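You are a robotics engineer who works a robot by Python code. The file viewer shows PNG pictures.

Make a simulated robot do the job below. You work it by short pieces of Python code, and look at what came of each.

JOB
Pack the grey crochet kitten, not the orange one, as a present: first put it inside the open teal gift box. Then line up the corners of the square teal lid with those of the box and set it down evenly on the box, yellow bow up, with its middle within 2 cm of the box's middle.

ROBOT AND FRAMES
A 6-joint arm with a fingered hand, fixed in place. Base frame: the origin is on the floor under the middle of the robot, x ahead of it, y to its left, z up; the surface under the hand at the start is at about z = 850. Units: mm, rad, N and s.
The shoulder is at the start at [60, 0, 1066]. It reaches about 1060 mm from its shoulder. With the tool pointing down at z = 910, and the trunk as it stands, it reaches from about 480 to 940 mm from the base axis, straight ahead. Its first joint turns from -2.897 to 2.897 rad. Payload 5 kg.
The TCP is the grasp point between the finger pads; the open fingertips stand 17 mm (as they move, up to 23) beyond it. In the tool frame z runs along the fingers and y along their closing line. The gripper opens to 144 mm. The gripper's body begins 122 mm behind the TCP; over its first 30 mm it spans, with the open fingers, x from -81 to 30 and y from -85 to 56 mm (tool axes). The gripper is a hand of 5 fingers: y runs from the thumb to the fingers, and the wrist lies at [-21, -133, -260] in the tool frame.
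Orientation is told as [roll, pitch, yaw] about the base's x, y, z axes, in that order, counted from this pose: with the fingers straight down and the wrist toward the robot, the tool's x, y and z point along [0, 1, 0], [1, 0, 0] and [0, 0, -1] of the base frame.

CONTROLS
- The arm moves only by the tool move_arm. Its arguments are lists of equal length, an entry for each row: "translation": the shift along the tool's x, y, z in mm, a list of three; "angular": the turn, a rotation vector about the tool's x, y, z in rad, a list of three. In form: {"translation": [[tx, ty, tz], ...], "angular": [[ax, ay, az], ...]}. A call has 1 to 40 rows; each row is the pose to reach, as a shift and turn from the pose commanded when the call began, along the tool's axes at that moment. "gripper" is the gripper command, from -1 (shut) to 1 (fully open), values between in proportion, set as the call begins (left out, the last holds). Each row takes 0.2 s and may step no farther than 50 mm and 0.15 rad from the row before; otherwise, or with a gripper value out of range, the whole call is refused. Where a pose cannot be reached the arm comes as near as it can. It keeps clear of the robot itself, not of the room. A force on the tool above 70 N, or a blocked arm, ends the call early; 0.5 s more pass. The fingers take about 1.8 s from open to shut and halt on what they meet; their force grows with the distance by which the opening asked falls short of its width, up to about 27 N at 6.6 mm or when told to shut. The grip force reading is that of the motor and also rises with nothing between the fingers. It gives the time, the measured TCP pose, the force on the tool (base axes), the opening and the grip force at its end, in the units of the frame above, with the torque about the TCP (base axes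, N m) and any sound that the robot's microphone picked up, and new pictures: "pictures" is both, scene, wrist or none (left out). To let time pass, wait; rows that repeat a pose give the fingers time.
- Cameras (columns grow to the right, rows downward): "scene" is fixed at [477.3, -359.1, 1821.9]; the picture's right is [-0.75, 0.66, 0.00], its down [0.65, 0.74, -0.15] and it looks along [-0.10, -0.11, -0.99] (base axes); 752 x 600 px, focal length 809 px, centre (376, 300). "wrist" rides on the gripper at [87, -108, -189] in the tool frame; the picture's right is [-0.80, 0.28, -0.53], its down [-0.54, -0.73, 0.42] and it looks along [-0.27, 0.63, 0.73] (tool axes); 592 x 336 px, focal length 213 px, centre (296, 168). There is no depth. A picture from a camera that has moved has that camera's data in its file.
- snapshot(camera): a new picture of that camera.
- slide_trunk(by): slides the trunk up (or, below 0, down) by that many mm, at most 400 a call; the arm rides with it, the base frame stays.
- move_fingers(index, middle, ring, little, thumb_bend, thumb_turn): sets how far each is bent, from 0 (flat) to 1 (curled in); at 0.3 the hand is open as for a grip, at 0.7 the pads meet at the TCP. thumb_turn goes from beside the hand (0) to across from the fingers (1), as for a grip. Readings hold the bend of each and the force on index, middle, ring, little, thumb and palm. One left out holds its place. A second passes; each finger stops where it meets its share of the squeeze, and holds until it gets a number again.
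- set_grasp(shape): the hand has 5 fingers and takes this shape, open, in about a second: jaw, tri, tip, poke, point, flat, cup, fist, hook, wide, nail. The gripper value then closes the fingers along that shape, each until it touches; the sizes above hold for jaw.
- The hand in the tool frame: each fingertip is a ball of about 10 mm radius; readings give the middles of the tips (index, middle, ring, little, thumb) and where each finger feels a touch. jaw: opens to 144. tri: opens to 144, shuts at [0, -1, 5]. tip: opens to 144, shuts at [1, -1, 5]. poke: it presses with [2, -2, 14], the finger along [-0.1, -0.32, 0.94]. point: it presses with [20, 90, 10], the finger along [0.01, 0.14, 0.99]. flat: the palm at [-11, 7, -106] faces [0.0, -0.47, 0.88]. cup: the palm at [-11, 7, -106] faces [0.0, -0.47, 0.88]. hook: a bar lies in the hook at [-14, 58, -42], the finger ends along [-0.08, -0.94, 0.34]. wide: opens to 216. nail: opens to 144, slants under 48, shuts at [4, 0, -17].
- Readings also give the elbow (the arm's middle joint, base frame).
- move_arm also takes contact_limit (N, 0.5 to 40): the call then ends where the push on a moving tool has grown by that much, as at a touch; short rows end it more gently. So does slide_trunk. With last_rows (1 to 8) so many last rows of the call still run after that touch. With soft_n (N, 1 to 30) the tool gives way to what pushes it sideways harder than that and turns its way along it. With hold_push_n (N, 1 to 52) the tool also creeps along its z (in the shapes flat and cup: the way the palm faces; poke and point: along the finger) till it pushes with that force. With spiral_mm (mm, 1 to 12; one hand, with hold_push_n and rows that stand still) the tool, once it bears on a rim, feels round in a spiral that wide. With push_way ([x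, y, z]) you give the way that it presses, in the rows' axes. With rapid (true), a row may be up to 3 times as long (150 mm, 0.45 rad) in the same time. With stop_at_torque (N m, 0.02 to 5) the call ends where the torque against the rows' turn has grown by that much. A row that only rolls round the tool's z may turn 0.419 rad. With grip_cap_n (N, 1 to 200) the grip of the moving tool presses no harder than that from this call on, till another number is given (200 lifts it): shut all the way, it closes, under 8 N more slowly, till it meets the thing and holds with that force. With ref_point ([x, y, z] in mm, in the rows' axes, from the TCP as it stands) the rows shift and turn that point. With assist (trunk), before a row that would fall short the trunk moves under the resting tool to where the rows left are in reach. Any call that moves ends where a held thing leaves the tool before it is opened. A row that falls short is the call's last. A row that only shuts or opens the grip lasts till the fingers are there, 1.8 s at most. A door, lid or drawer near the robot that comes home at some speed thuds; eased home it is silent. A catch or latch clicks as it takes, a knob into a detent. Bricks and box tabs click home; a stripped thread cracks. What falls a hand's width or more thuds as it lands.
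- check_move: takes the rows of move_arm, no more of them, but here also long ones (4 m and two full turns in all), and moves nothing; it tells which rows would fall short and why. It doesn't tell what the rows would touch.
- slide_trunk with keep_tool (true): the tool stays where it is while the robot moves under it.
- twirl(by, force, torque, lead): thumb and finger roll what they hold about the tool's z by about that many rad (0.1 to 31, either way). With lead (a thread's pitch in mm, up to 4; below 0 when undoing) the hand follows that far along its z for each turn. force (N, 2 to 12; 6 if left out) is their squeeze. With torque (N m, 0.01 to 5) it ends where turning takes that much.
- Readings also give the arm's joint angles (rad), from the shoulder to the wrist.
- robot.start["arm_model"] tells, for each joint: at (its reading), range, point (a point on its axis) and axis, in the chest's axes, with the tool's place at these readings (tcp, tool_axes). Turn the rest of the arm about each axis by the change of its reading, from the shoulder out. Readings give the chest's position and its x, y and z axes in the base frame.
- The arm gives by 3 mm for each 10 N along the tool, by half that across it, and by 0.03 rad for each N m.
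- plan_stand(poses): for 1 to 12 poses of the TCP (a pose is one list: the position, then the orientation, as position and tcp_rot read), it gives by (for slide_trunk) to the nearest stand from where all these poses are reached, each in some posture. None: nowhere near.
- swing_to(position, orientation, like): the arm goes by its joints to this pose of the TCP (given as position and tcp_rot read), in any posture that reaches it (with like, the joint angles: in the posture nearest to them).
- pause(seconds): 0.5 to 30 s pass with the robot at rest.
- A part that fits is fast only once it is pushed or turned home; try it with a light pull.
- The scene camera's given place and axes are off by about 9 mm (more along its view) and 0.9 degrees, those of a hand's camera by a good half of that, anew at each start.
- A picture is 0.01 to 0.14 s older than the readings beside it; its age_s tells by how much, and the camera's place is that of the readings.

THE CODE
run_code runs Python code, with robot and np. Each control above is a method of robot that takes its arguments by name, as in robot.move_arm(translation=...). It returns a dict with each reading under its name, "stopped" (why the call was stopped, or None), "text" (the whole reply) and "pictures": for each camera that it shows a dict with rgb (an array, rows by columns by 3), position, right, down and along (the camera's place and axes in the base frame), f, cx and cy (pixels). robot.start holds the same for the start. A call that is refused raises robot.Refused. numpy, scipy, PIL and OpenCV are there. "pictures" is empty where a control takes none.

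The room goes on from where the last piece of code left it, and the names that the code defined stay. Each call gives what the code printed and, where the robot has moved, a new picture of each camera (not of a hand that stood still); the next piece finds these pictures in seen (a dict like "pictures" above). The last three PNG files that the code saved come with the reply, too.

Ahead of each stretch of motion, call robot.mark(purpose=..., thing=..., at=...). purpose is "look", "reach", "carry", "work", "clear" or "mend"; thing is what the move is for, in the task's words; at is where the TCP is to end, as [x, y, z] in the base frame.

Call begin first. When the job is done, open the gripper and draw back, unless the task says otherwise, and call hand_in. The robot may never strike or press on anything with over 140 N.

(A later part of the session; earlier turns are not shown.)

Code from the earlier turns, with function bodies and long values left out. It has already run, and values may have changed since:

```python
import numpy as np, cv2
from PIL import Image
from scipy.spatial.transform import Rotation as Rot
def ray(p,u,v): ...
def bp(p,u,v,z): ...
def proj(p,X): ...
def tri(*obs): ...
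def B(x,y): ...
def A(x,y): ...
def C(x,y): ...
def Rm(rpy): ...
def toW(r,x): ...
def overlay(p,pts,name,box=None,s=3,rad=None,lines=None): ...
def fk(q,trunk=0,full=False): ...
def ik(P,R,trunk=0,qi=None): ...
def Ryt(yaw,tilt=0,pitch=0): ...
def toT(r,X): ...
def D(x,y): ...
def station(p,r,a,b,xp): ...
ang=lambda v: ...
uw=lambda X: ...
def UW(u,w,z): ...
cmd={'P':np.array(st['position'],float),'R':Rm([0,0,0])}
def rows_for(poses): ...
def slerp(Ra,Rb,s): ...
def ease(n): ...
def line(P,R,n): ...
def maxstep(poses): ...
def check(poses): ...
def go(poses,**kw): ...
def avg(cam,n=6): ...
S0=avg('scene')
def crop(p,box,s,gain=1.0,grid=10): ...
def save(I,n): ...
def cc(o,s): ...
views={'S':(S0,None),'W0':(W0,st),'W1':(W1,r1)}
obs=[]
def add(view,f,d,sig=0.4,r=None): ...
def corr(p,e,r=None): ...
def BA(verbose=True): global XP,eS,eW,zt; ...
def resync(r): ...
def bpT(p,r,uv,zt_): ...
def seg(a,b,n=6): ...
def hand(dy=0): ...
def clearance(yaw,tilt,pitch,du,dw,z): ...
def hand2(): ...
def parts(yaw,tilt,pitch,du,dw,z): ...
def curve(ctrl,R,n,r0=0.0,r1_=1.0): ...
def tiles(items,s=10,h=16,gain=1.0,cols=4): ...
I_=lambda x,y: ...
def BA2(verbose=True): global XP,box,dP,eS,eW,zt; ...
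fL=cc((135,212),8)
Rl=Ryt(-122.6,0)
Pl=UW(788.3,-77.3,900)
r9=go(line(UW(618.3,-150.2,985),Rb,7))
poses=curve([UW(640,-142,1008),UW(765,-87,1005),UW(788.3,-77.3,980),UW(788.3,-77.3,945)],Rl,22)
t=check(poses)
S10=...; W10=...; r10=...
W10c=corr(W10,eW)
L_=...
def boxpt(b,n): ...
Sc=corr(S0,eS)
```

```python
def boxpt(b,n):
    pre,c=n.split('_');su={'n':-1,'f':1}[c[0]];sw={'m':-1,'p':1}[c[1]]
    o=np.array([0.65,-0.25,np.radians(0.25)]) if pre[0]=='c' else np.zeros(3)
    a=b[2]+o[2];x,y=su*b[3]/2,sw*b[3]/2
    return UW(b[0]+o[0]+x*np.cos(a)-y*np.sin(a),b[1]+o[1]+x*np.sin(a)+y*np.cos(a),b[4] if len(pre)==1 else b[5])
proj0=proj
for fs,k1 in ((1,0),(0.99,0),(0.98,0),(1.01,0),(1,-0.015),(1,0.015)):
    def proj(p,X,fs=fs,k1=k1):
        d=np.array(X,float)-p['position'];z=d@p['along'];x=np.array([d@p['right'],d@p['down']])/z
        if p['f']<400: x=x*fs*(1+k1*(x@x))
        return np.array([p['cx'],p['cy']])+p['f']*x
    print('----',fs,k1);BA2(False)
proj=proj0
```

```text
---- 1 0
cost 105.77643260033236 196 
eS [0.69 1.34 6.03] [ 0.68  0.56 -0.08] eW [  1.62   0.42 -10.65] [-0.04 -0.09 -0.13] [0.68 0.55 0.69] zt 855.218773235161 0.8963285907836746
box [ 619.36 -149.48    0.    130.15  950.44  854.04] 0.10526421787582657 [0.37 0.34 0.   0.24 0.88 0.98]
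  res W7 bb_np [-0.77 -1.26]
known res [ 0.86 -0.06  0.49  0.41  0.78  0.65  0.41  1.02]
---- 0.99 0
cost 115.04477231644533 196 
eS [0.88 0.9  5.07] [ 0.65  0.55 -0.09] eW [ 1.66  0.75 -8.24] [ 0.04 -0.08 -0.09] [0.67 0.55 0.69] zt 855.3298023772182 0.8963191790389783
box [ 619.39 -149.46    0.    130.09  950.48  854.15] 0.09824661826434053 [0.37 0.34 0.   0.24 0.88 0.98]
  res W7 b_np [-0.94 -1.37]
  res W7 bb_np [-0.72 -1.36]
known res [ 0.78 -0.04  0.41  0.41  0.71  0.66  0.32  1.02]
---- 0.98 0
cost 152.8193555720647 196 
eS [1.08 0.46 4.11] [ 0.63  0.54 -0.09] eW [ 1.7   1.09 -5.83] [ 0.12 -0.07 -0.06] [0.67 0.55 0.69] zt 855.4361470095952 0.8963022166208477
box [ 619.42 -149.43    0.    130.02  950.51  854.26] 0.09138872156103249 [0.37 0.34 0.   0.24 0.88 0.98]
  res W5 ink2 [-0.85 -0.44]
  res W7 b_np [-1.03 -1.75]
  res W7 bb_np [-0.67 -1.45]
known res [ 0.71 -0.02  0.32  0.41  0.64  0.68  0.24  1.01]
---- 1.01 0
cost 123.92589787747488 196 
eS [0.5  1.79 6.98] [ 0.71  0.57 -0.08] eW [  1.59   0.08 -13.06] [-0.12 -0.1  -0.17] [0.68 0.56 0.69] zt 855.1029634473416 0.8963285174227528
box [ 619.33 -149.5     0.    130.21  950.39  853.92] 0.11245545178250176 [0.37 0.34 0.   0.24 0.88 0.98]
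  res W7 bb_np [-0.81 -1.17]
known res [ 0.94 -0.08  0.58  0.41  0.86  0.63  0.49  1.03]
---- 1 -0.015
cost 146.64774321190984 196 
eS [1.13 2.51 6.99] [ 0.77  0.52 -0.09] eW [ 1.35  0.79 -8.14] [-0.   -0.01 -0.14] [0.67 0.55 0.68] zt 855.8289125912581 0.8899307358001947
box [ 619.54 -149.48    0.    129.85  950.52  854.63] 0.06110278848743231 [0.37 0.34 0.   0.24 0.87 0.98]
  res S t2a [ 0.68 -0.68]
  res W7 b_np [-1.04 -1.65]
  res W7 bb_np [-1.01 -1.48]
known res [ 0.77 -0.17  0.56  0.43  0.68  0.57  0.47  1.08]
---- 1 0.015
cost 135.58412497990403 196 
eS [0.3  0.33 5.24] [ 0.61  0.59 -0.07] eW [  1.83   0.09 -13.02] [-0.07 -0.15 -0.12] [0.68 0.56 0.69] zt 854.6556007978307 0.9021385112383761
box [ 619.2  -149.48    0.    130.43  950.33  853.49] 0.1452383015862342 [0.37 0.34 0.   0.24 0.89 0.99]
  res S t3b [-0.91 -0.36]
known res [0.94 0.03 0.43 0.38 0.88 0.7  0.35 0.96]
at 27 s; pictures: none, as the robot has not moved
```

```python
BA2(False)
def cam(k):
    p,r=views[k]
    if r is None: return corr(p,eS)
    c=corr(p,eW);d=dP[r['time']];dR=Rot.from_rotvec(d[3:]).as_matrix();P=np.array(r['position'])
    c['position']=P+d[:3]+dR@(c['position']-P)
    for a in ('right','down','along'): c[a]=dR@c[a]
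    return c
Sc=cam('S');W10c=cam('W10')
g=cc((130,100),5)
print('knot centre',*[uw(a) if i==0 else a for i,a in enumerate(tri((Sc,*fL(577,566)),(W10c,*g(733,607))))])
for z in (882,884):
    Q=[uw(bp(Sc,*fL(*q),z)) for q in ((546,114),(667,114),(521,1058),(647,1057))];print(z,Q,np.mean(Q,0))
def sq(c,a,s,z): return [UW(c[0]+x*np.cos(a)-y*np.sin(a),c[1]+x*np.sin(a)+y*np.cos(a),z) for x,y in np.array([(-1,-1),(1,-1),(1,1),(-1,1),(-1,-1)])*s/2]
lc=np.mean(Q,0)[:2];la=np.radians(4.2)
Ls=[sq(lc,la,139,881),sq(lc,la,139,854)]
def overlay2(p,lines,name,box,s,gain=1.2,pts=()):
    x0,y0,x1,y1=box
    I=np.clip(np.array(Image.fromarray(p['rgb'][y0:y1,x0:x1]).resize(((x1-x0)*s,(y1-y0)*s),Image.BICUBIC))*gain,0,255).astype(np.uint8).copy()
    f=lambda X:tuple(int(round(a*8)) for a in (proj(p,X)-[x0,y0])*s-.5)
    cols=[(255,0,255),(255,0,0),(255,255,0),(0,0,255)]
    for j,L in enumerate(lines):
        for a,b in zip(L[:-1],L[1:]): cv2.line(I,f(a),f(b),cols[j%4],1,cv2.LINE_AA,3)
    for X in pts: cv2.circle(I,f(X),24,(255,0,0),-1,cv2.LINE_AA,3)
    save(I,name)
overlay2(Sc,Ls,'a.png',(135,212,290,362),7)
overlay2(W10c,Ls,'b.png',(175,150,330,315),7)
```

```text
cost 105.77643259729709 196 
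eS [0.69 1.34 6.03] [ 0.68  0.56 -0.08] eW [  1.62   0.42 -10.65] [-0.04 -0.09 -0.13] [0.68 0.55 0.69] zt 855.2187866484807 0.8963312810079092
box [ 619.36 -149.48    0.    130.15  950.44  854.04] 0.10526639753412244 [0.37 0.34 0.   0.24 0.88 0.98]
  res W7 bb_np [-0.77 -1.26]
known res [ 0.86 -0.06  0.49  0.41  0.78  0.65  0.41  1.02]
knot centre [786.62 -75.93 899.52] [np.float64(0.23152850539028122), np.float64(0.23827936757537427)]
882 [array([ 801.93, -146.78,  882.  ]), array([ 784.07, -148.  ,  882.  ]), array([791.4,  -6.6, 882. ]), array([773.26,  -7.96, 882.  ])] [787.67 -77.34 882.  ]
884 [array([ 801.48, -146.29,  884.  ]), array([ 783.66, -147.51,  884.  ]), array([790.97,  -6.41, 884.  ]), array([772.87,  -7.76, 884.  ])] [787.24 -76.99 884.  ]
at 27 s; pictures: a.png, b.png
```

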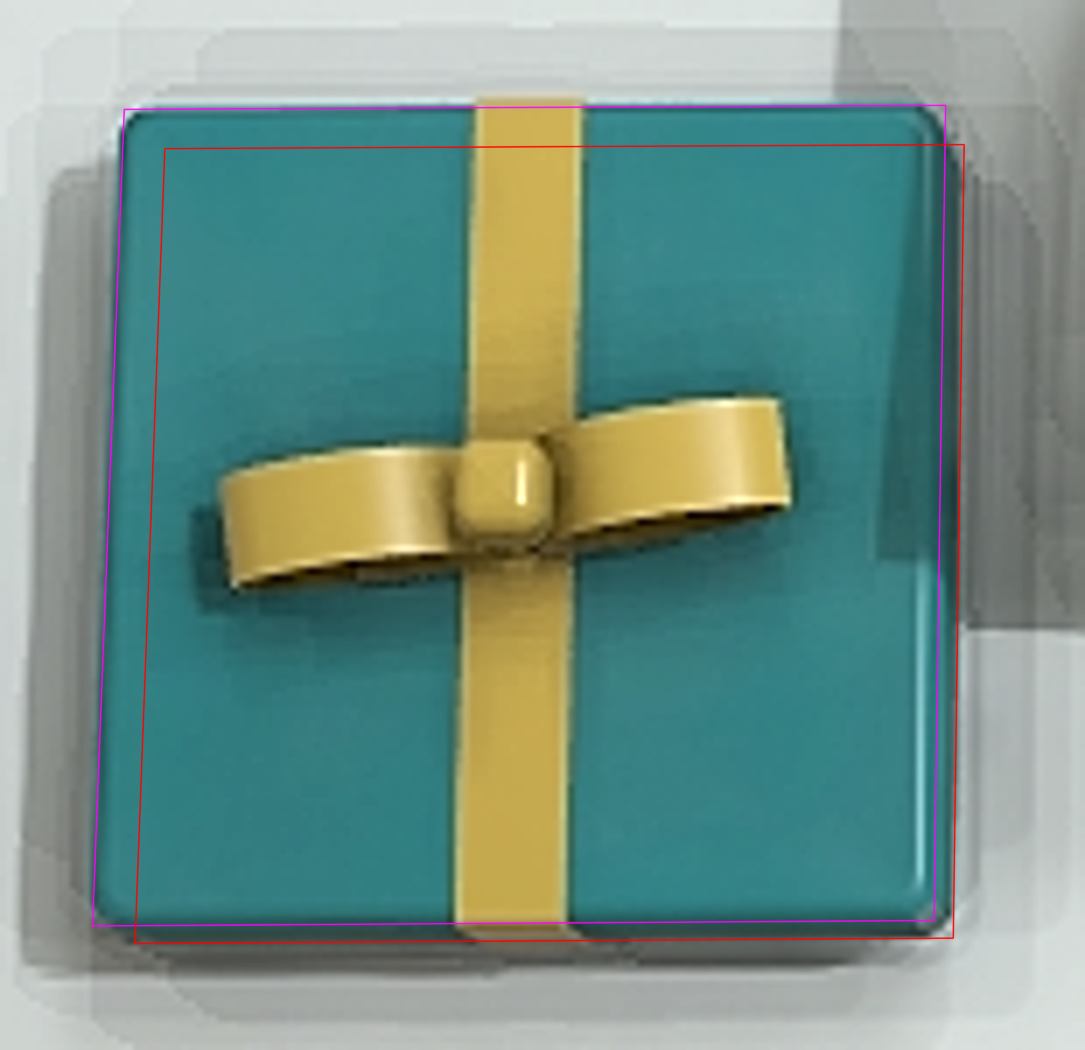

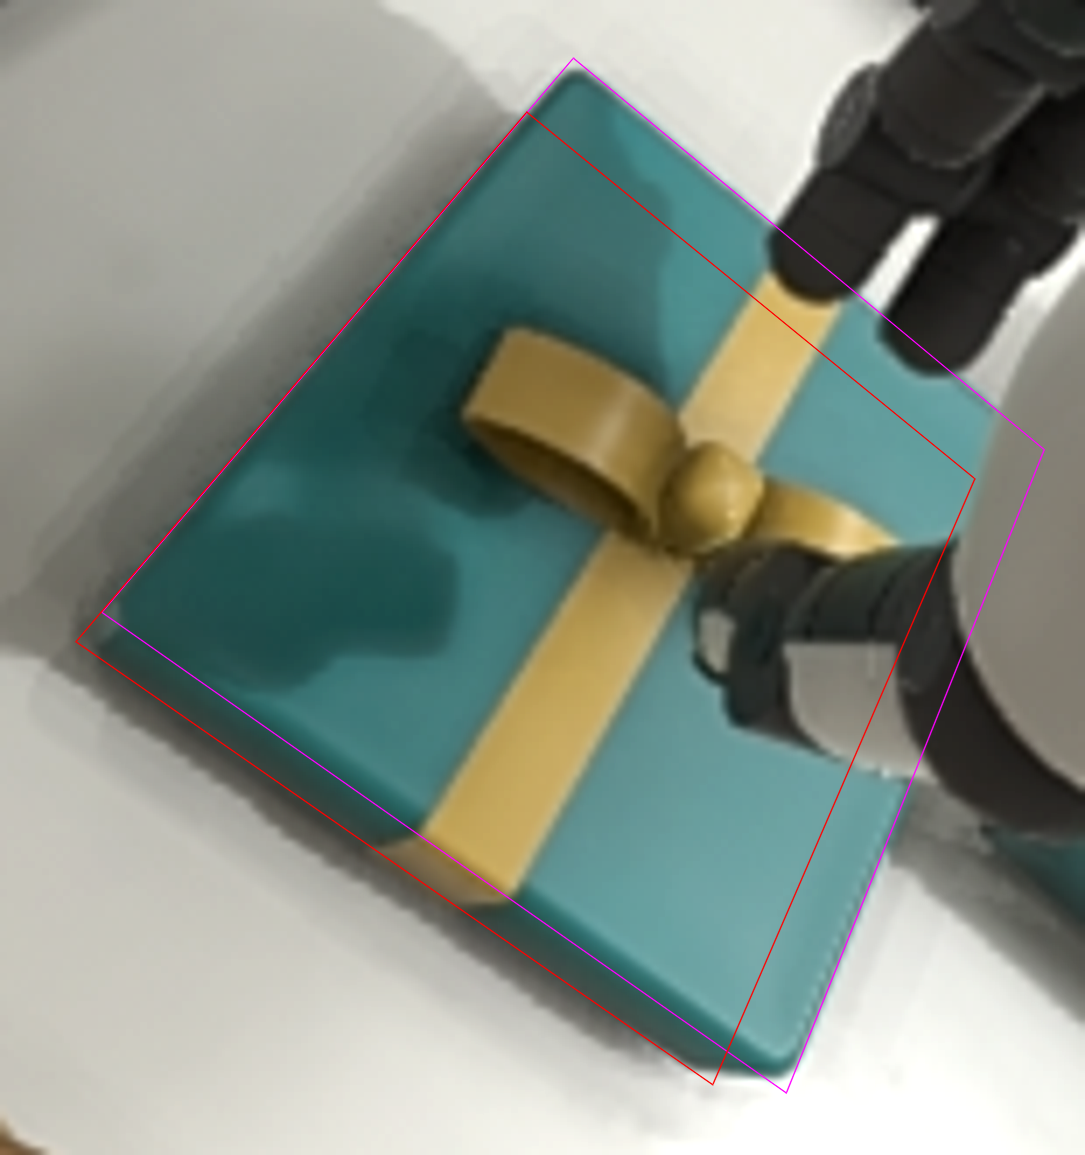

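```python
resync(r10)
Pl=UW(787.0,-77.3,902.5)
robot.mark(purpose='reach',thing='square teal lid, by its yellow bow',at=Pl.round().tolist())
r11=go(line(Pl,Rl,5),contact_limit=2.5)
W11=avg('wrist')
if not r11['stopped'] and max(r11['finger forces'])<1.0:
    r12=go([(cmd['P'],cmd['R'])]*3,gripper=-1,grip_cap_n=15)
W12=avg('wrist');S12=avg('scene')
save(np.hstack([crop(W11,(230,150,340,280),6,1.5),crop(W12,(230,150,340,280),6,1.5)]),'a.png')
```

```text
time: 29.4
position: [501.7, -613.1, 904.2]
tcp_rot: [0.004, 0.003, -2.137]
force: [-0.8, 0.0, 0.4]
wrist_torque: [0.0, 0.02, 0.0]
opening: 40.1
grasp_force: 0.0
shape: tri
bend: [0.59, 0.59, 0.95, 0.96, 0.59, 1.0]
finger forces: [0.1, 0.0, 0.0, 0.0, 0.0, 0.0]
fingertips: [[11.8, 30.0, 4.9], [-12.7, 30.1, 4.9], [-35.0, -10.1, -77.9], [-50.7, -11.8, -89.2], [0.3, -32.4, 3.7]]
joint angles: [0.78, 0.859, 0.0, 1.054, -1.082, 1.381, 1.227]
elbow: [269.7, -205.4, 1269.7]
joints allow a turn about the tool's z of: [0.349, -1.047]
trunk travel left (down, up): [-475.0, 115.0]
chest position: [0.5, -3.0, 1065.9]
chest axes: [[1.0, 0.0, -0.001], [0.0, 1.0, 0.0012], [0.001, -0.0012, 1.0]]
uw [788.28 -78.77 904.2 ] err [-0.13 -1.95  1.7 ] [ 0.02 -0.29  0.16]
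time: 31.7
position: [501.9, -613.0, 904.2]
tcp_rot: [0.004, 0.003, -2.137]
force: [0.5, 0.5, -0.3]
mean force: [0.1, 0.14, 0.09]
wrist_torque: [-0.03, 0.0, 0.03]
opening: 0.0
grasp_force: 15.1
shape: tri
bend: [0.71, 0.71, 0.99, 1.0, 0.71, 1.0]
finger forces: [0.1, 0.0, 0.0, 0.0, 0.0, 0.1]
fingertips: [[11.9, 4.9, 4.8], [-13.1, 4.9, 4.5], [-34.7, -10.4, -87.6], [-50.9, -10.2, -94.7], [-0.1, -6.7, 2.6]]
joint angles: [0.78, 0.859, 0.0, 1.054, -1.082, 1.382, 1.227]
elbow: [271.5, -209.1, 1267.7]
joints allow a turn about the tool's z of: [0.349, -1.047]
trunk travel left (down, up): [-475.0, 115.0]
chest position: [0.5, -3.0, 1065.9]
chest axes: [[1.0, 0.0, -0.001], [0.0, 1.0, 0.0012], [0.001, -0.0012, 1.0]]
uw [788.35 -78.56 904.2 ] err [ 0.07 -1.85  1.7 ] [ 0.02 -0.29  0.16]
at 32 s; pictures: scene, wrist, a.png
```

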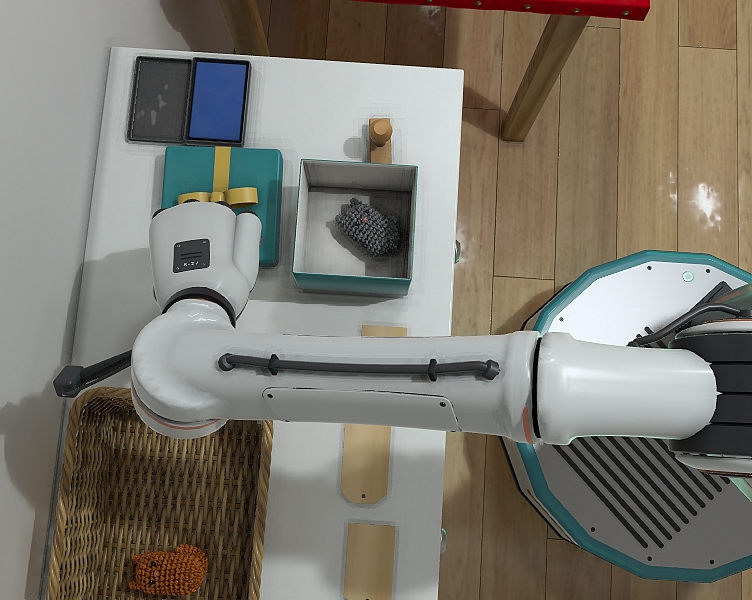

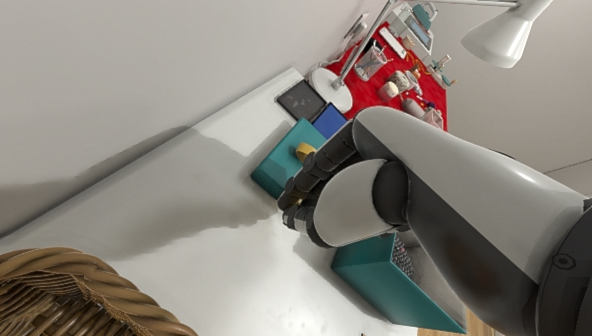

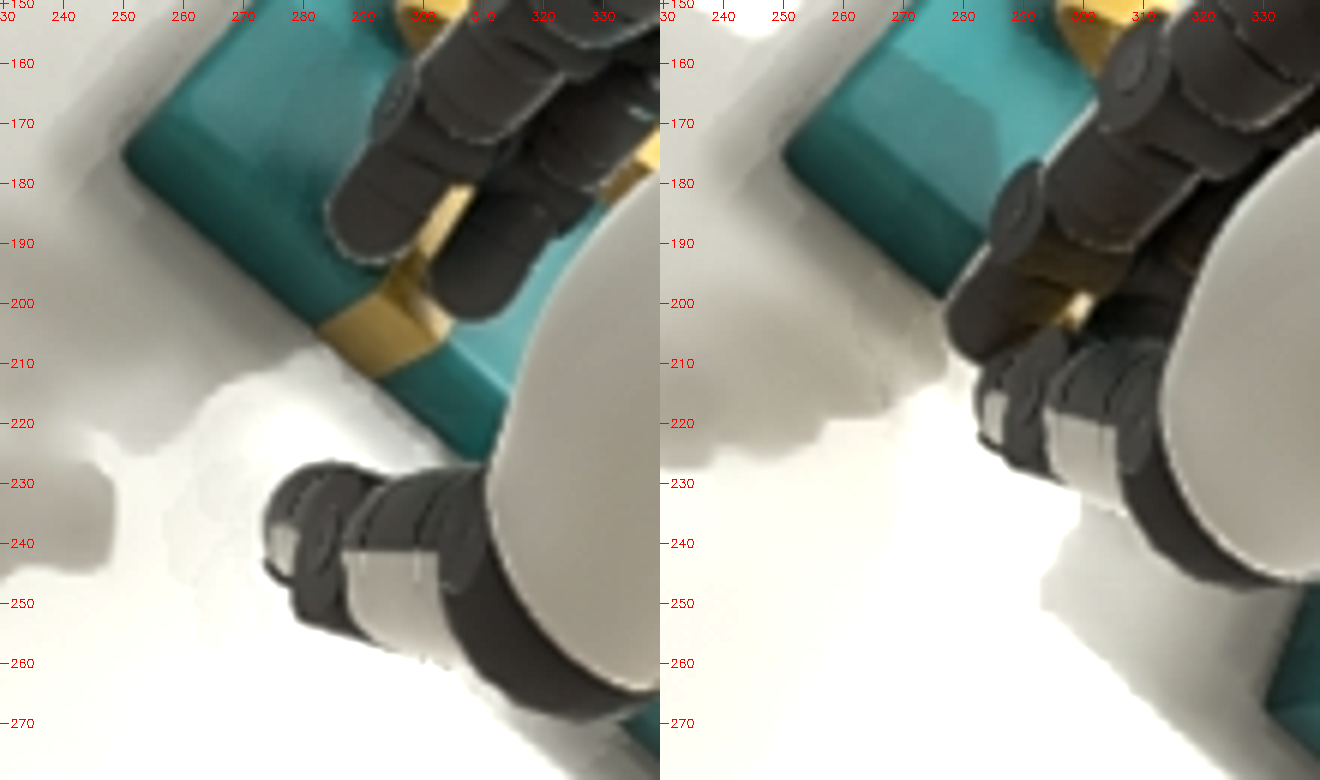

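```python
save(crop(S12,(110,40,330,290),5,1.2),'a.png')
save(crop(W12,(230,60,400,230),7,1.3),'b.png')
d=np.abs(S12['rgb'].astype(int)-S10['rgb'].astype(int)).max(2)
save(np.array(Image.fromarray(np.clip(d*3,0,255).astype(np.uint8)[30:330,100:460]).resize((1080,900))),'c.png')
print(r11['text'])
```

```text
time: 29.4
position: [501.7, -613.1, 904.2]
tcp_rot: [0.004, 0.003, -2.137]
force: [-0.8, 0.0, 0.4]
wrist_torque: [0.0, 0.02, 0.0]
opening: 40.1
grasp_force: 0.0
shape: tri
bend: [0.59, 0.59, 0.95, 0.96, 0.59, 1.0]
finger forces: [0.1, 0.0, 0.0, 0.0, 0.0, 0.0]
fingertips: [[11.8, 30.0, 4.9], [-12.7, 30.1, 4.9], [-35.0, -10.1, -77.9], [-50.7, -11.8, -89.2], [0.3, -32.4, 3.7]]
joint angles: [0.78, 0.859, 0.0, 1.054, -1.082, 1.381, 1.227]
elbow: [269.7, -205.4, 1269.7]
joints allow a turn about the tool's z of: [0.349, -1.047]
trunk travel left (down, up): [-475.0, 115.0]
chest position: [0.5, -3.0, 1065.9]
chest axes: [[1.0, 0.0, -0.001], [0.0, 1.0, 0.0012], [0.001, -0.0012, 1.0]]
at 32 s; pictures: a.png, b.png, c.png
```

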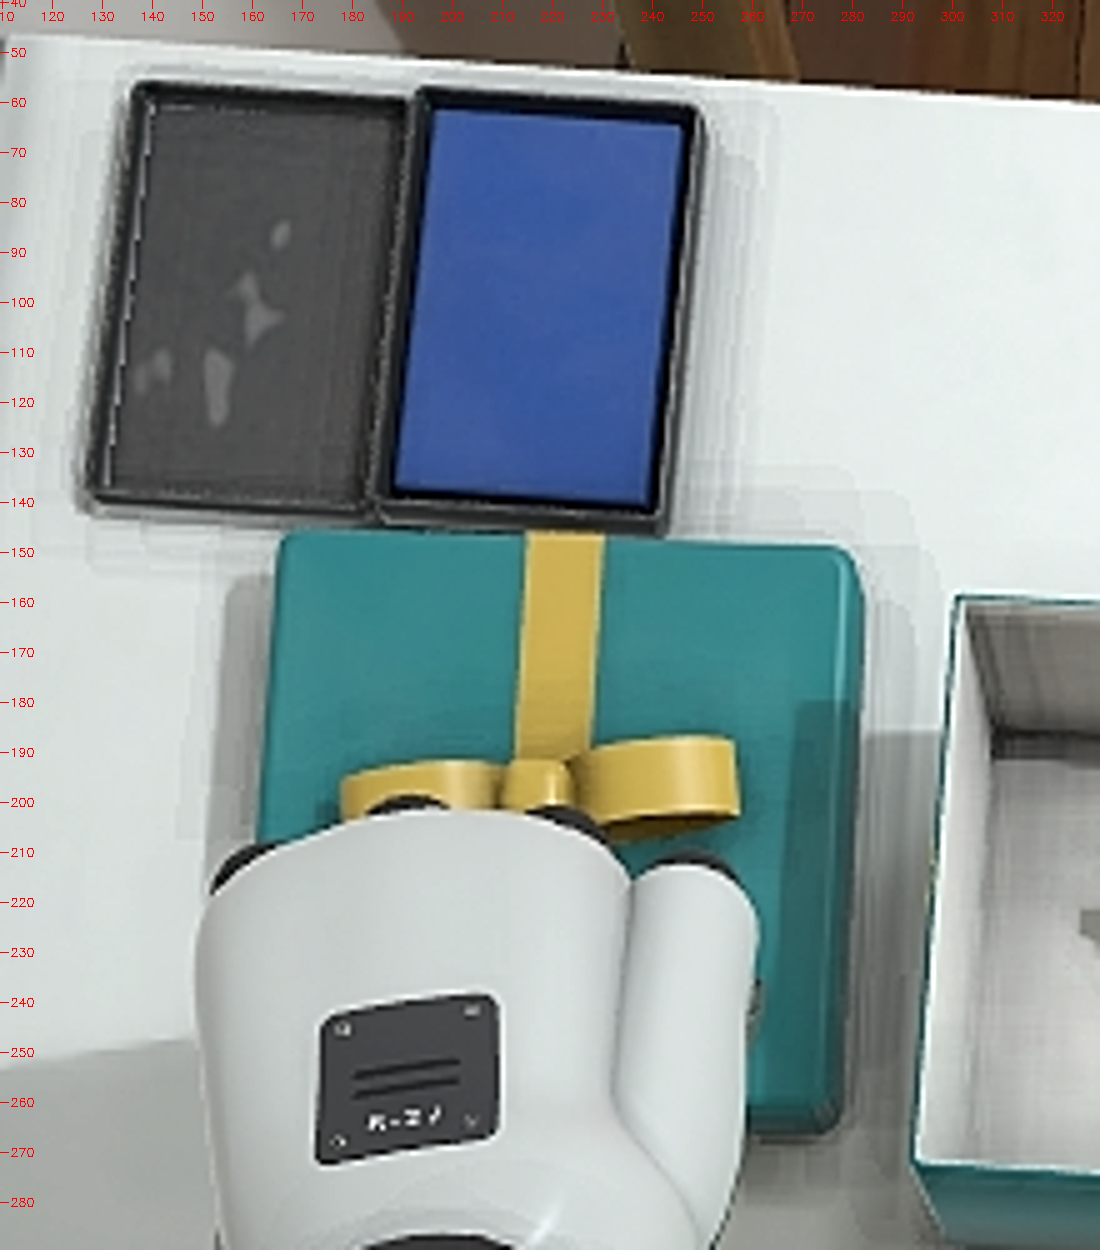

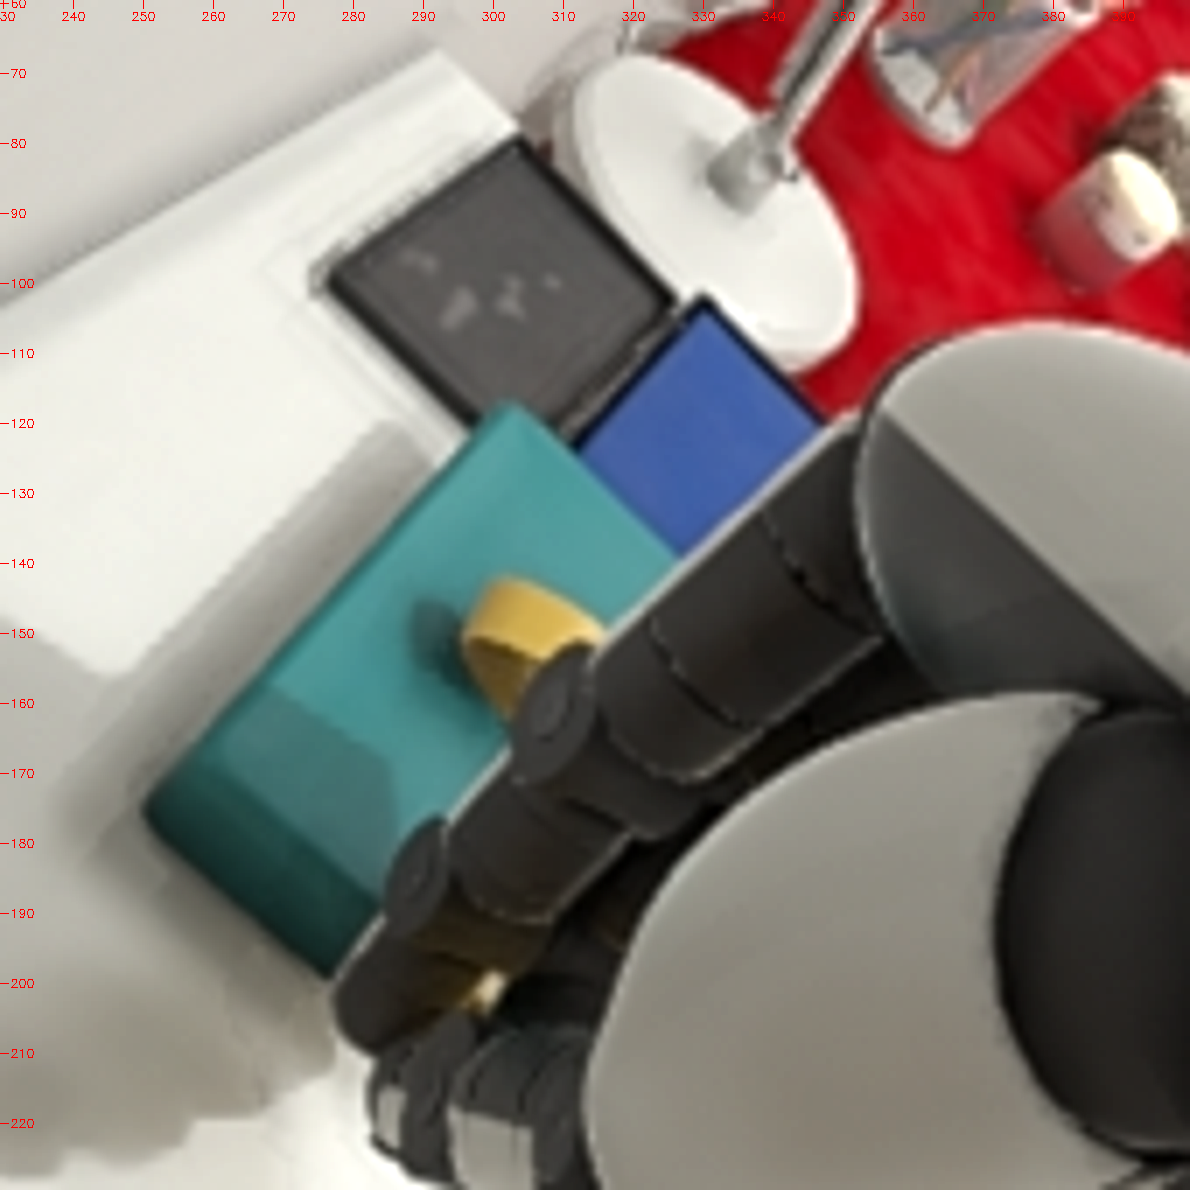

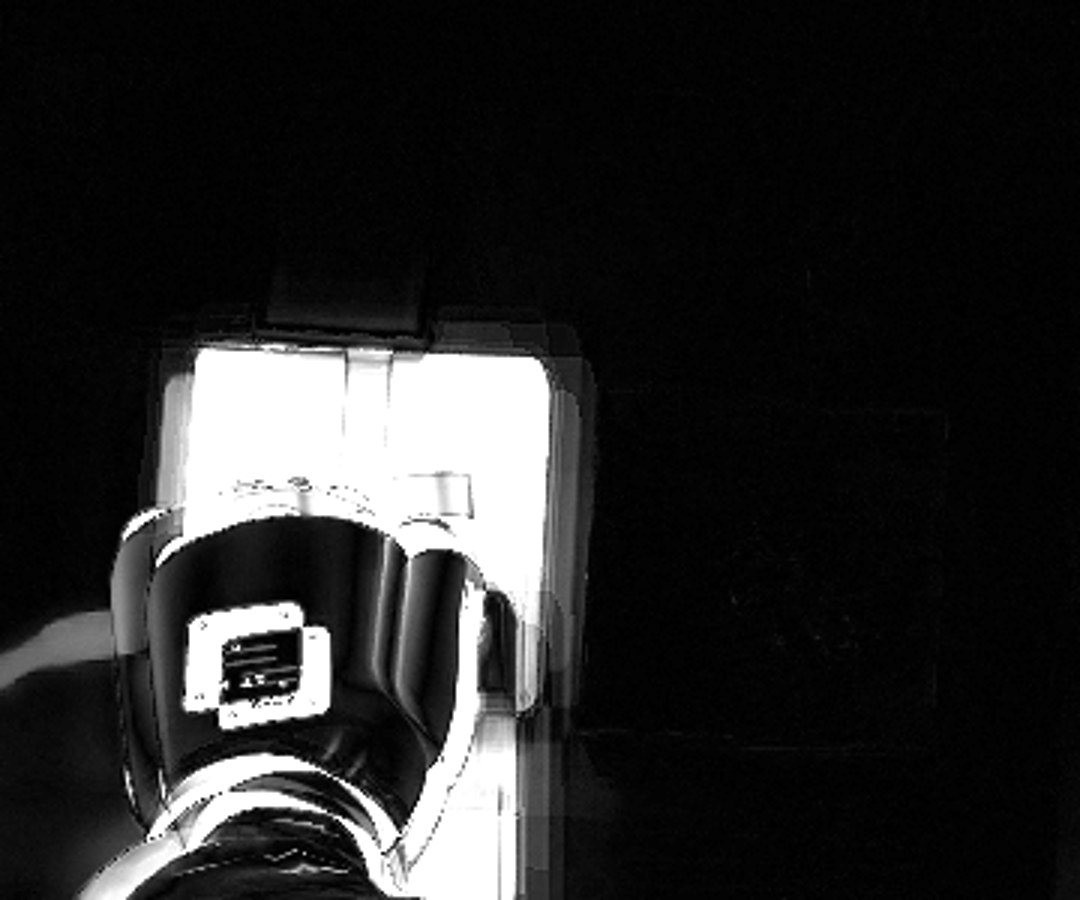

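```python
f=cc((110,40),5);z=884
E1=[uw(bp(Sc,*f(*q),z)) for q in ((295,532),(830,546))];E2=[uw(bp(Sc,*f(*q),z)) for q in ((278,555),(258,835))]
Rb_=[uw(bp(Sc,*f(*q),z)) for q in ((527,532),(605,534),(516,758),(594,745))]
print(E1,(ang(E1[1]-E1[0])+45)%90-45,E2,(ang(E2[1]-E2[0])+45)%90-45,Rb_)
la=np.radians((ang(E1[1]-E1[0])+45)%90-45)
lc=(Rb_[0]+Rb_[1])[:2]/2+70.2*np.array([-np.sin(la),np.cos(la)]);print(lc,np.degrees(la))
print('knot',[uw(bp(Sc,*f(*q),903)) for q in ((502,790),(573,790),(538,759))])
Ls=[sq(lc,la,139,881),sq(lc,la,139,854)]
overlay2(corr(S12,eS),Ls,'a.png',(140,130,300,290),6,pts=[UW(*lc,899.5)])
overlay2(corr(W11,eW),Ls,'b.png',(230,100,380,250),6)
Rl2=Ryt(-122.6+np.degrees(la)-4.2)
q=np.array(r12['joint angles'])
for z in (902,945,1000): print(ik(UW(*lc,z),Rl2,0,q))
```

```text
[array([ 852.43, -241.91,  884.  ]), array([ 723.9 , -247.29,  884.  ])] 2.3971114411563406 [array([ 855.87, -235.87,  884.  ]), array([ 853.08, -166.35,  884.  ])] 2.302401403849501 [array([ 796.87, -245.76,  884.  ]), array([ 778.13, -246.56,  884.  ]), array([ 793.95, -189.42,  884.  ]), array([ 775.74, -193.9 ,  884.  ])]
[ 784.56 -176.02] 2.3971114411563406
knot [array([ 792.29, -175.92,  903.  ]), array([ 775.8 , -177.05,  903.  ]), array([ 784.66, -183.96,  903.  ])]
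(array([ 0.92,  0.9 ,  0.  ,  0.99, -1.06,  1.33,  1.15]), np.float64(6.086543587529912e-13))
(array([ 0.92,  0.87,  0.  ,  0.94, -1.07,  1.41,  1.06]), np.float64(3.3647272664586974e-13))
(array([ 0.92,  0.85,  0.  ,  0.84, -1.09,  1.53,  0.94]), np.float64(3.811271880746378e-13))
at 32 s; pictures: a.png, b.png
```

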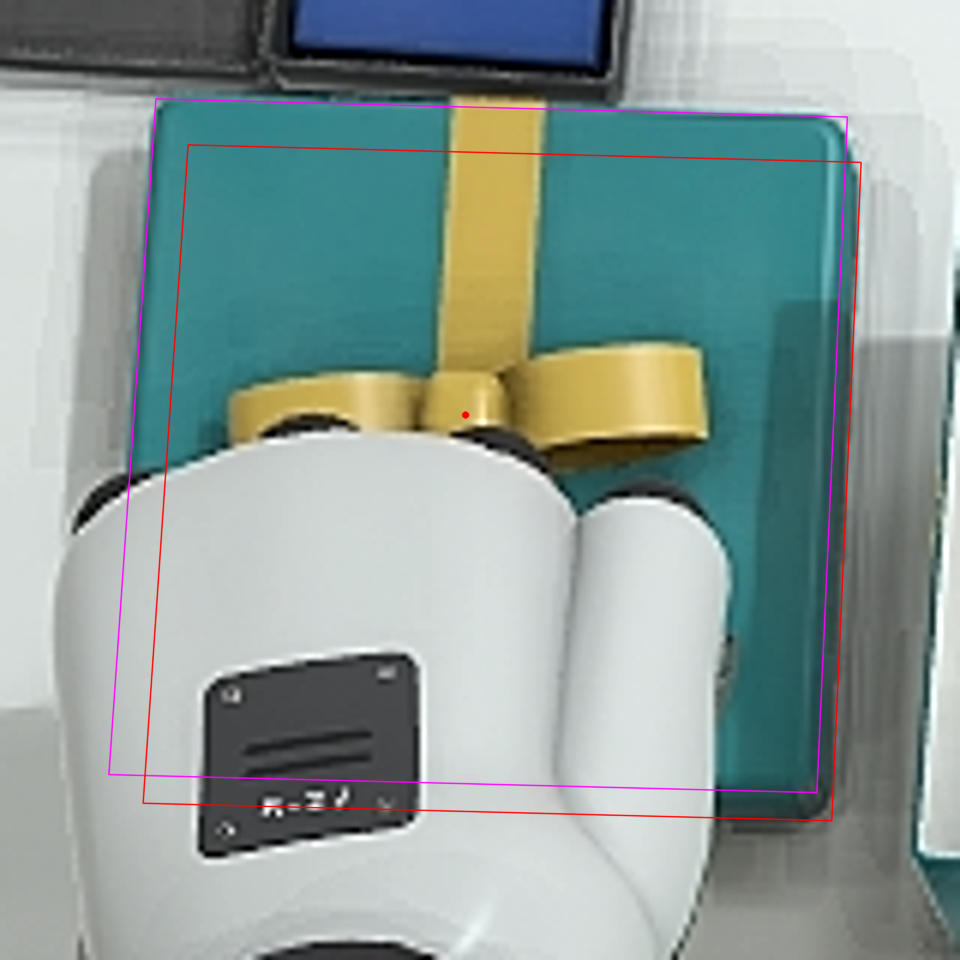

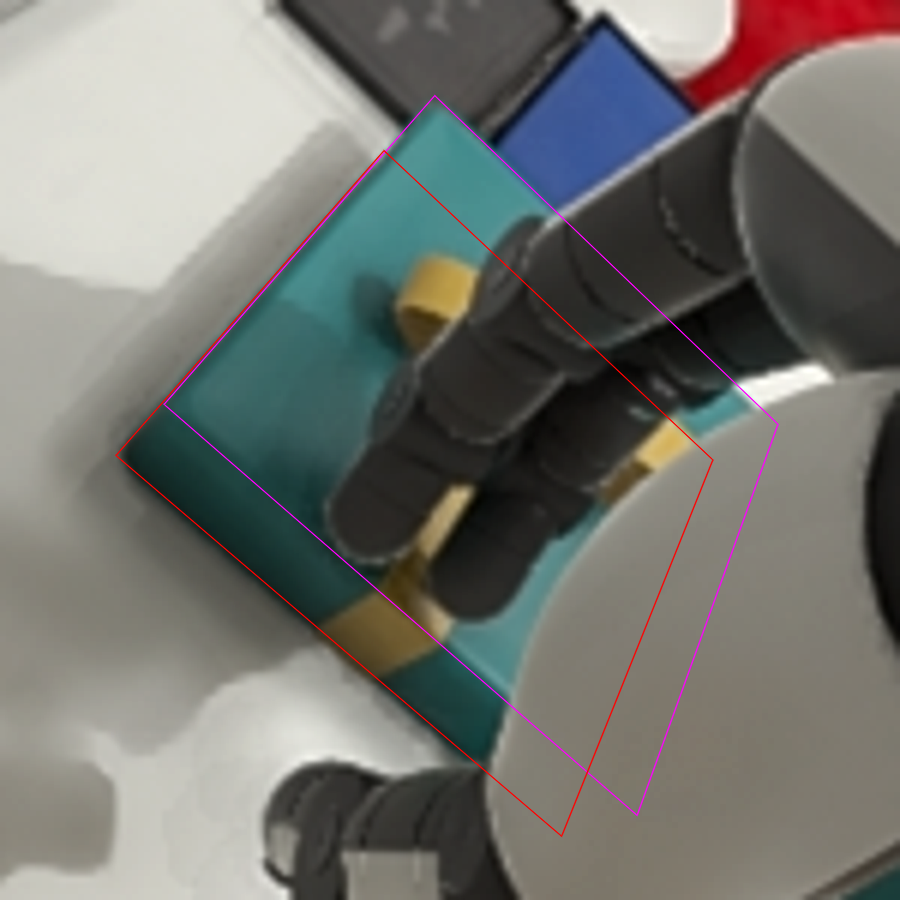

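```python
resync(r12)
Pl=UW(784.3,-176.8,902.5)
robot.mark(purpose='mend',thing='square teal lid, by its yellow bow',at=Pl.round().tolist())
poses=curve([UW(788,-82,935),UW(785,-150,950),UW(784.3,-176.8,945),UW(784.3,-176.8,930)],Rl2,9)
print(np.array([uw(p[0]) for p in poses]))
r13=go(poses,gripper=-0.44)
W13=avg('wrist');S13=avg('scene')
overlay2(corr(W13,eW),Ls,'a.png',(175,130,350,315),6,pts=[UW(*lc,899.5)])
```

```text
[[ 788.24  -80.03  911.42]
 [ 787.94  -85.39  922.12]
 [ 787.38  -97.03  932.67]
 [ 786.64 -113.69  940.04]
 [ 785.87 -132.37  944.09]
 [ 785.16 -150.55  945.79]
 [ 784.62 -166.22  944.36]
 [ 784.34 -175.4   937.18]
 [ 784.3  -176.8   930.  ]]
time: 33.9
position: [426.8, -679.7, 929.8]
tcp_rot: [-0.006, 0.002, -2.172]
force: [-0.3, -0.5, -0.5]
wrist_torque: [0.01, 0.02, 0.03]
opening: 40.1
grasp_force: 0.0
shape: tri
bend: [0.59, 0.59, 0.95, 0.96, 0.58, 1.0]
finger forces: [0.0, 0.1, 0.0, 0.0, 0.0, 0.0]
fingertips: [[12.3, 29.6, 5.9], [-12.7, 30.7, 5.6], [-36.7, -10.0, -79.3], [-51.6, -11.0, -88.4], [0.2, -31.2, 4.0]]
joint angles: [0.918, 0.867, 0.0, 0.974, -1.063, 1.381, 1.091]
elbow: [238.1, -232.2, 1266.4]
joints allow a turn about the tool's z of: [0.349, -2.269]
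trunk travel left (down, up): [-475.0, 115.0]
chest position: [0.4, -3.3, 1065.8]
chest axes: [[1.0, 0.0, -0.0009], [0.0, 1.0, 0.0015], [0.0009, -0.0015, 1.0]]
uw [ 782.41 -178.83  929.8 ] err [-2.77 -0.1  -0.2 ] [ 0.29  0.22 -0.04]
at 34 s; pictures: scene, wrist, a.png
```

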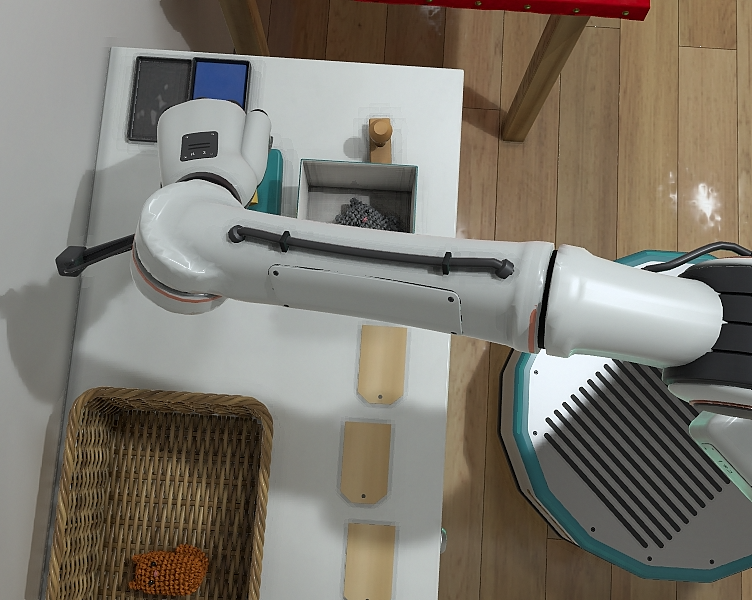

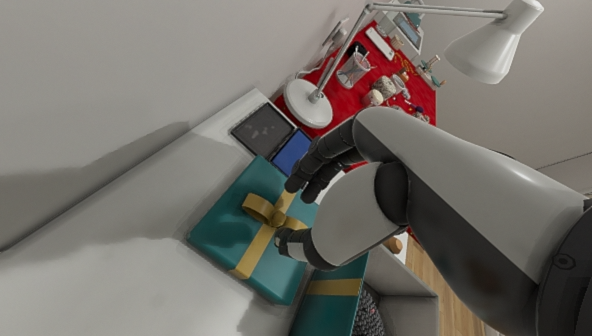

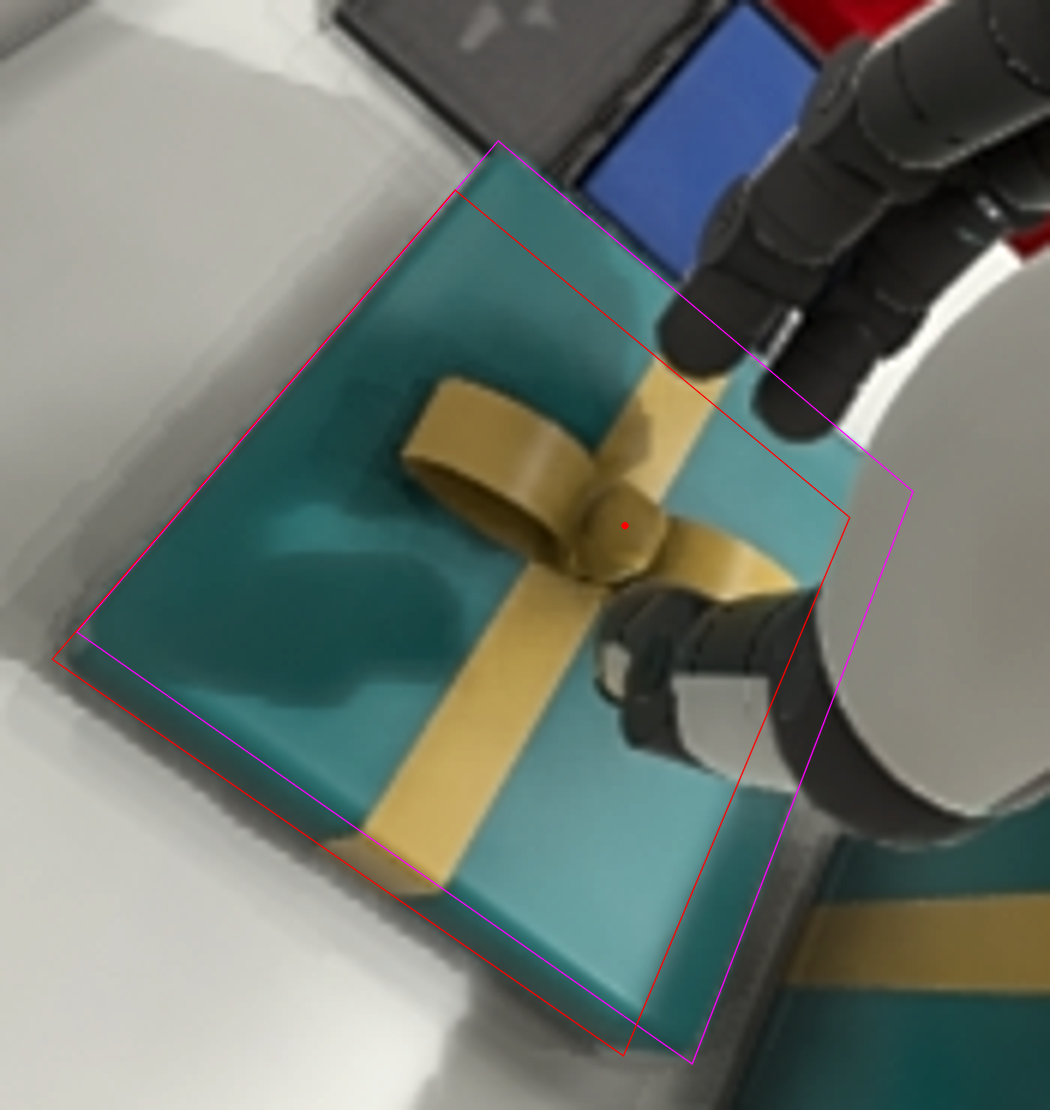

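```python
def half(r): cmd['P']=(cmd['P']+np.array(r['position'],float))/2
half(r13)
robot.mark(purpose='reach',thing='square teal lid, by its yellow bow',at=Pl.round().tolist())
r14=go(line(Pl,Rl2,4),contact_limit=2.5)
W14=avg('wrist');S14=avg('scene')
overlay2(corr(W14,eW),Ls,'a.png',(175,130,350,315),6,pts=[UW(*lc,899.5)])
```

```text
time: 35.4
position: [430.2, -679.6, 901.7]
tcp_rot: [-0.006, 0.0, -2.172]
force: [-0.2, -0.2, 0.4]
wrist_torque: [0.01, -0.01, 0.0]
opening: 40.1
grasp_force: 0.0
shape: tri
bend: [0.59, 0.59, 0.95, 0.96, 0.58, 1.0]
finger forces: [0.0, 0.0, 0.0, 0.1, 0.0, 0.0]
fingertips: [[12.3, 29.6, 5.9], [-12.7, 30.7, 5.6], [-36.7, -10.0, -79.3], [-51.6, -11.0, -88.4], [0.2, -31.2, 4.0]]
joint angles: [0.915, 0.894, 0.0, 0.998, -1.061, 1.335, 1.145]
elbow: [243.8, -236.9, 1256.3]
joints allow a turn about the tool's z of: [0.349, -0.873]
trunk travel left (down, up): [-475.0, 115.0]
chest position: [0.3, -3.3, 1065.8]
chest axes: [[1.0, 0.0, -0.0009], [0.0, 1.0, 0.0015], [0.0009, -0.0015, 1.0]]
uw [ 784.75 -176.35  901.7 ] err [ 0.63  0.   -0.8 ] [ 0.19  0.28 -0.04]
at 35 s; pictures: scene, wrist, a.png
```

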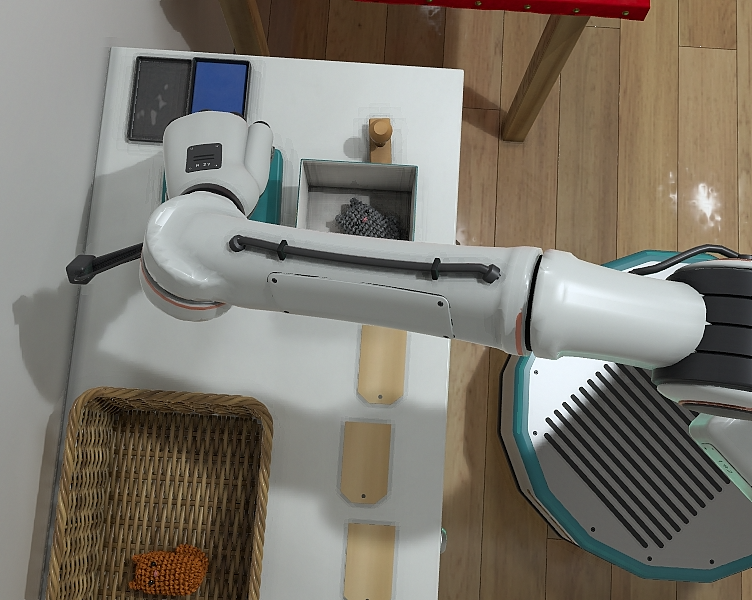

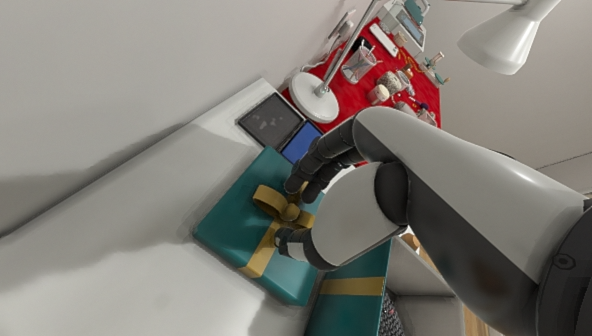

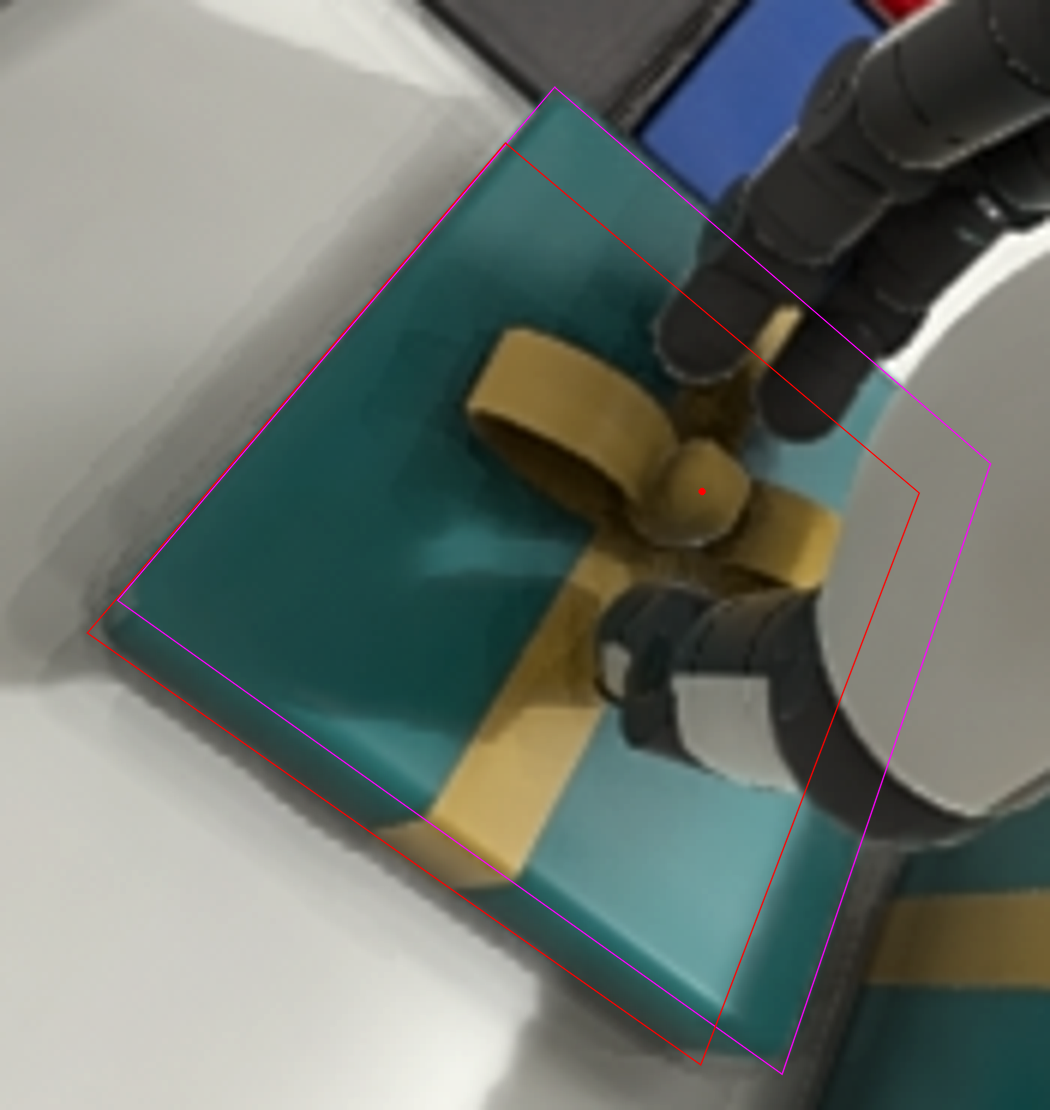

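```python
r15=go([(cmd['P'],cmd['R'])]*3,gripper=-1,grip_cap_n=15)
W15=avg('wrist');S15=avg('scene')
overlay2(corr(W15,eW),Ls,'a.png',(175,130,350,315),6,pts=[UW(*lc,899.5)])
```

```text
time: 37.2
position: [430.3, -679.7, 902.2]
tcp_rot: [-0.006, 0.0, -2.172]
force: [0.2, -0.3, 0.7]
mean force: [0.02, 0.11, 0.49]
wrist_torque: [-0.03, 0.02, 0.01]
opening: 12.8
grasp_force: 15.0
shape: tri
bend: [0.69, 0.68, 0.99, 1.0, 0.64, 1.0]
finger forces: [5.7, 7.0, 0.0, 0.1, 12.8, 0.0]
fingertips: [[11.5, 13.2, 5.0], [-11.3, 12.8, 5.1], [-34.7, -9.6, -86.0], [-50.0, -10.2, -95.4], [0.3, -20.4, 4.5]]
touch: [[13.3, 4.9, 6.0], [-13.0, 4.6, 5.9], -, -, [-0.6, -12.3, 3.6]]
joint angles: [0.915, 0.894, 0.0, 0.998, -1.063, 1.335, 1.145]
elbow: [243.8, -236.9, 1256.3]
joints allow a turn about the tool's z of: [0.349, -0.873]
trunk travel left (down, up): [-475.0, 115.0]
chest position: [0.3, -3.2, 1065.9]
chest axes: [[1.0, 0.0, -0.0009], [0.0, 1.0, 0.0015], [0.0009, -0.0015, 1.0]]
uw [ 784.89 -176.35  902.2 ] err [ 0.73 -0.1  -0.3 ] [ 0.19  0.28 -0.04]
at 37 s; pictures: scene, wrist, a.png
```

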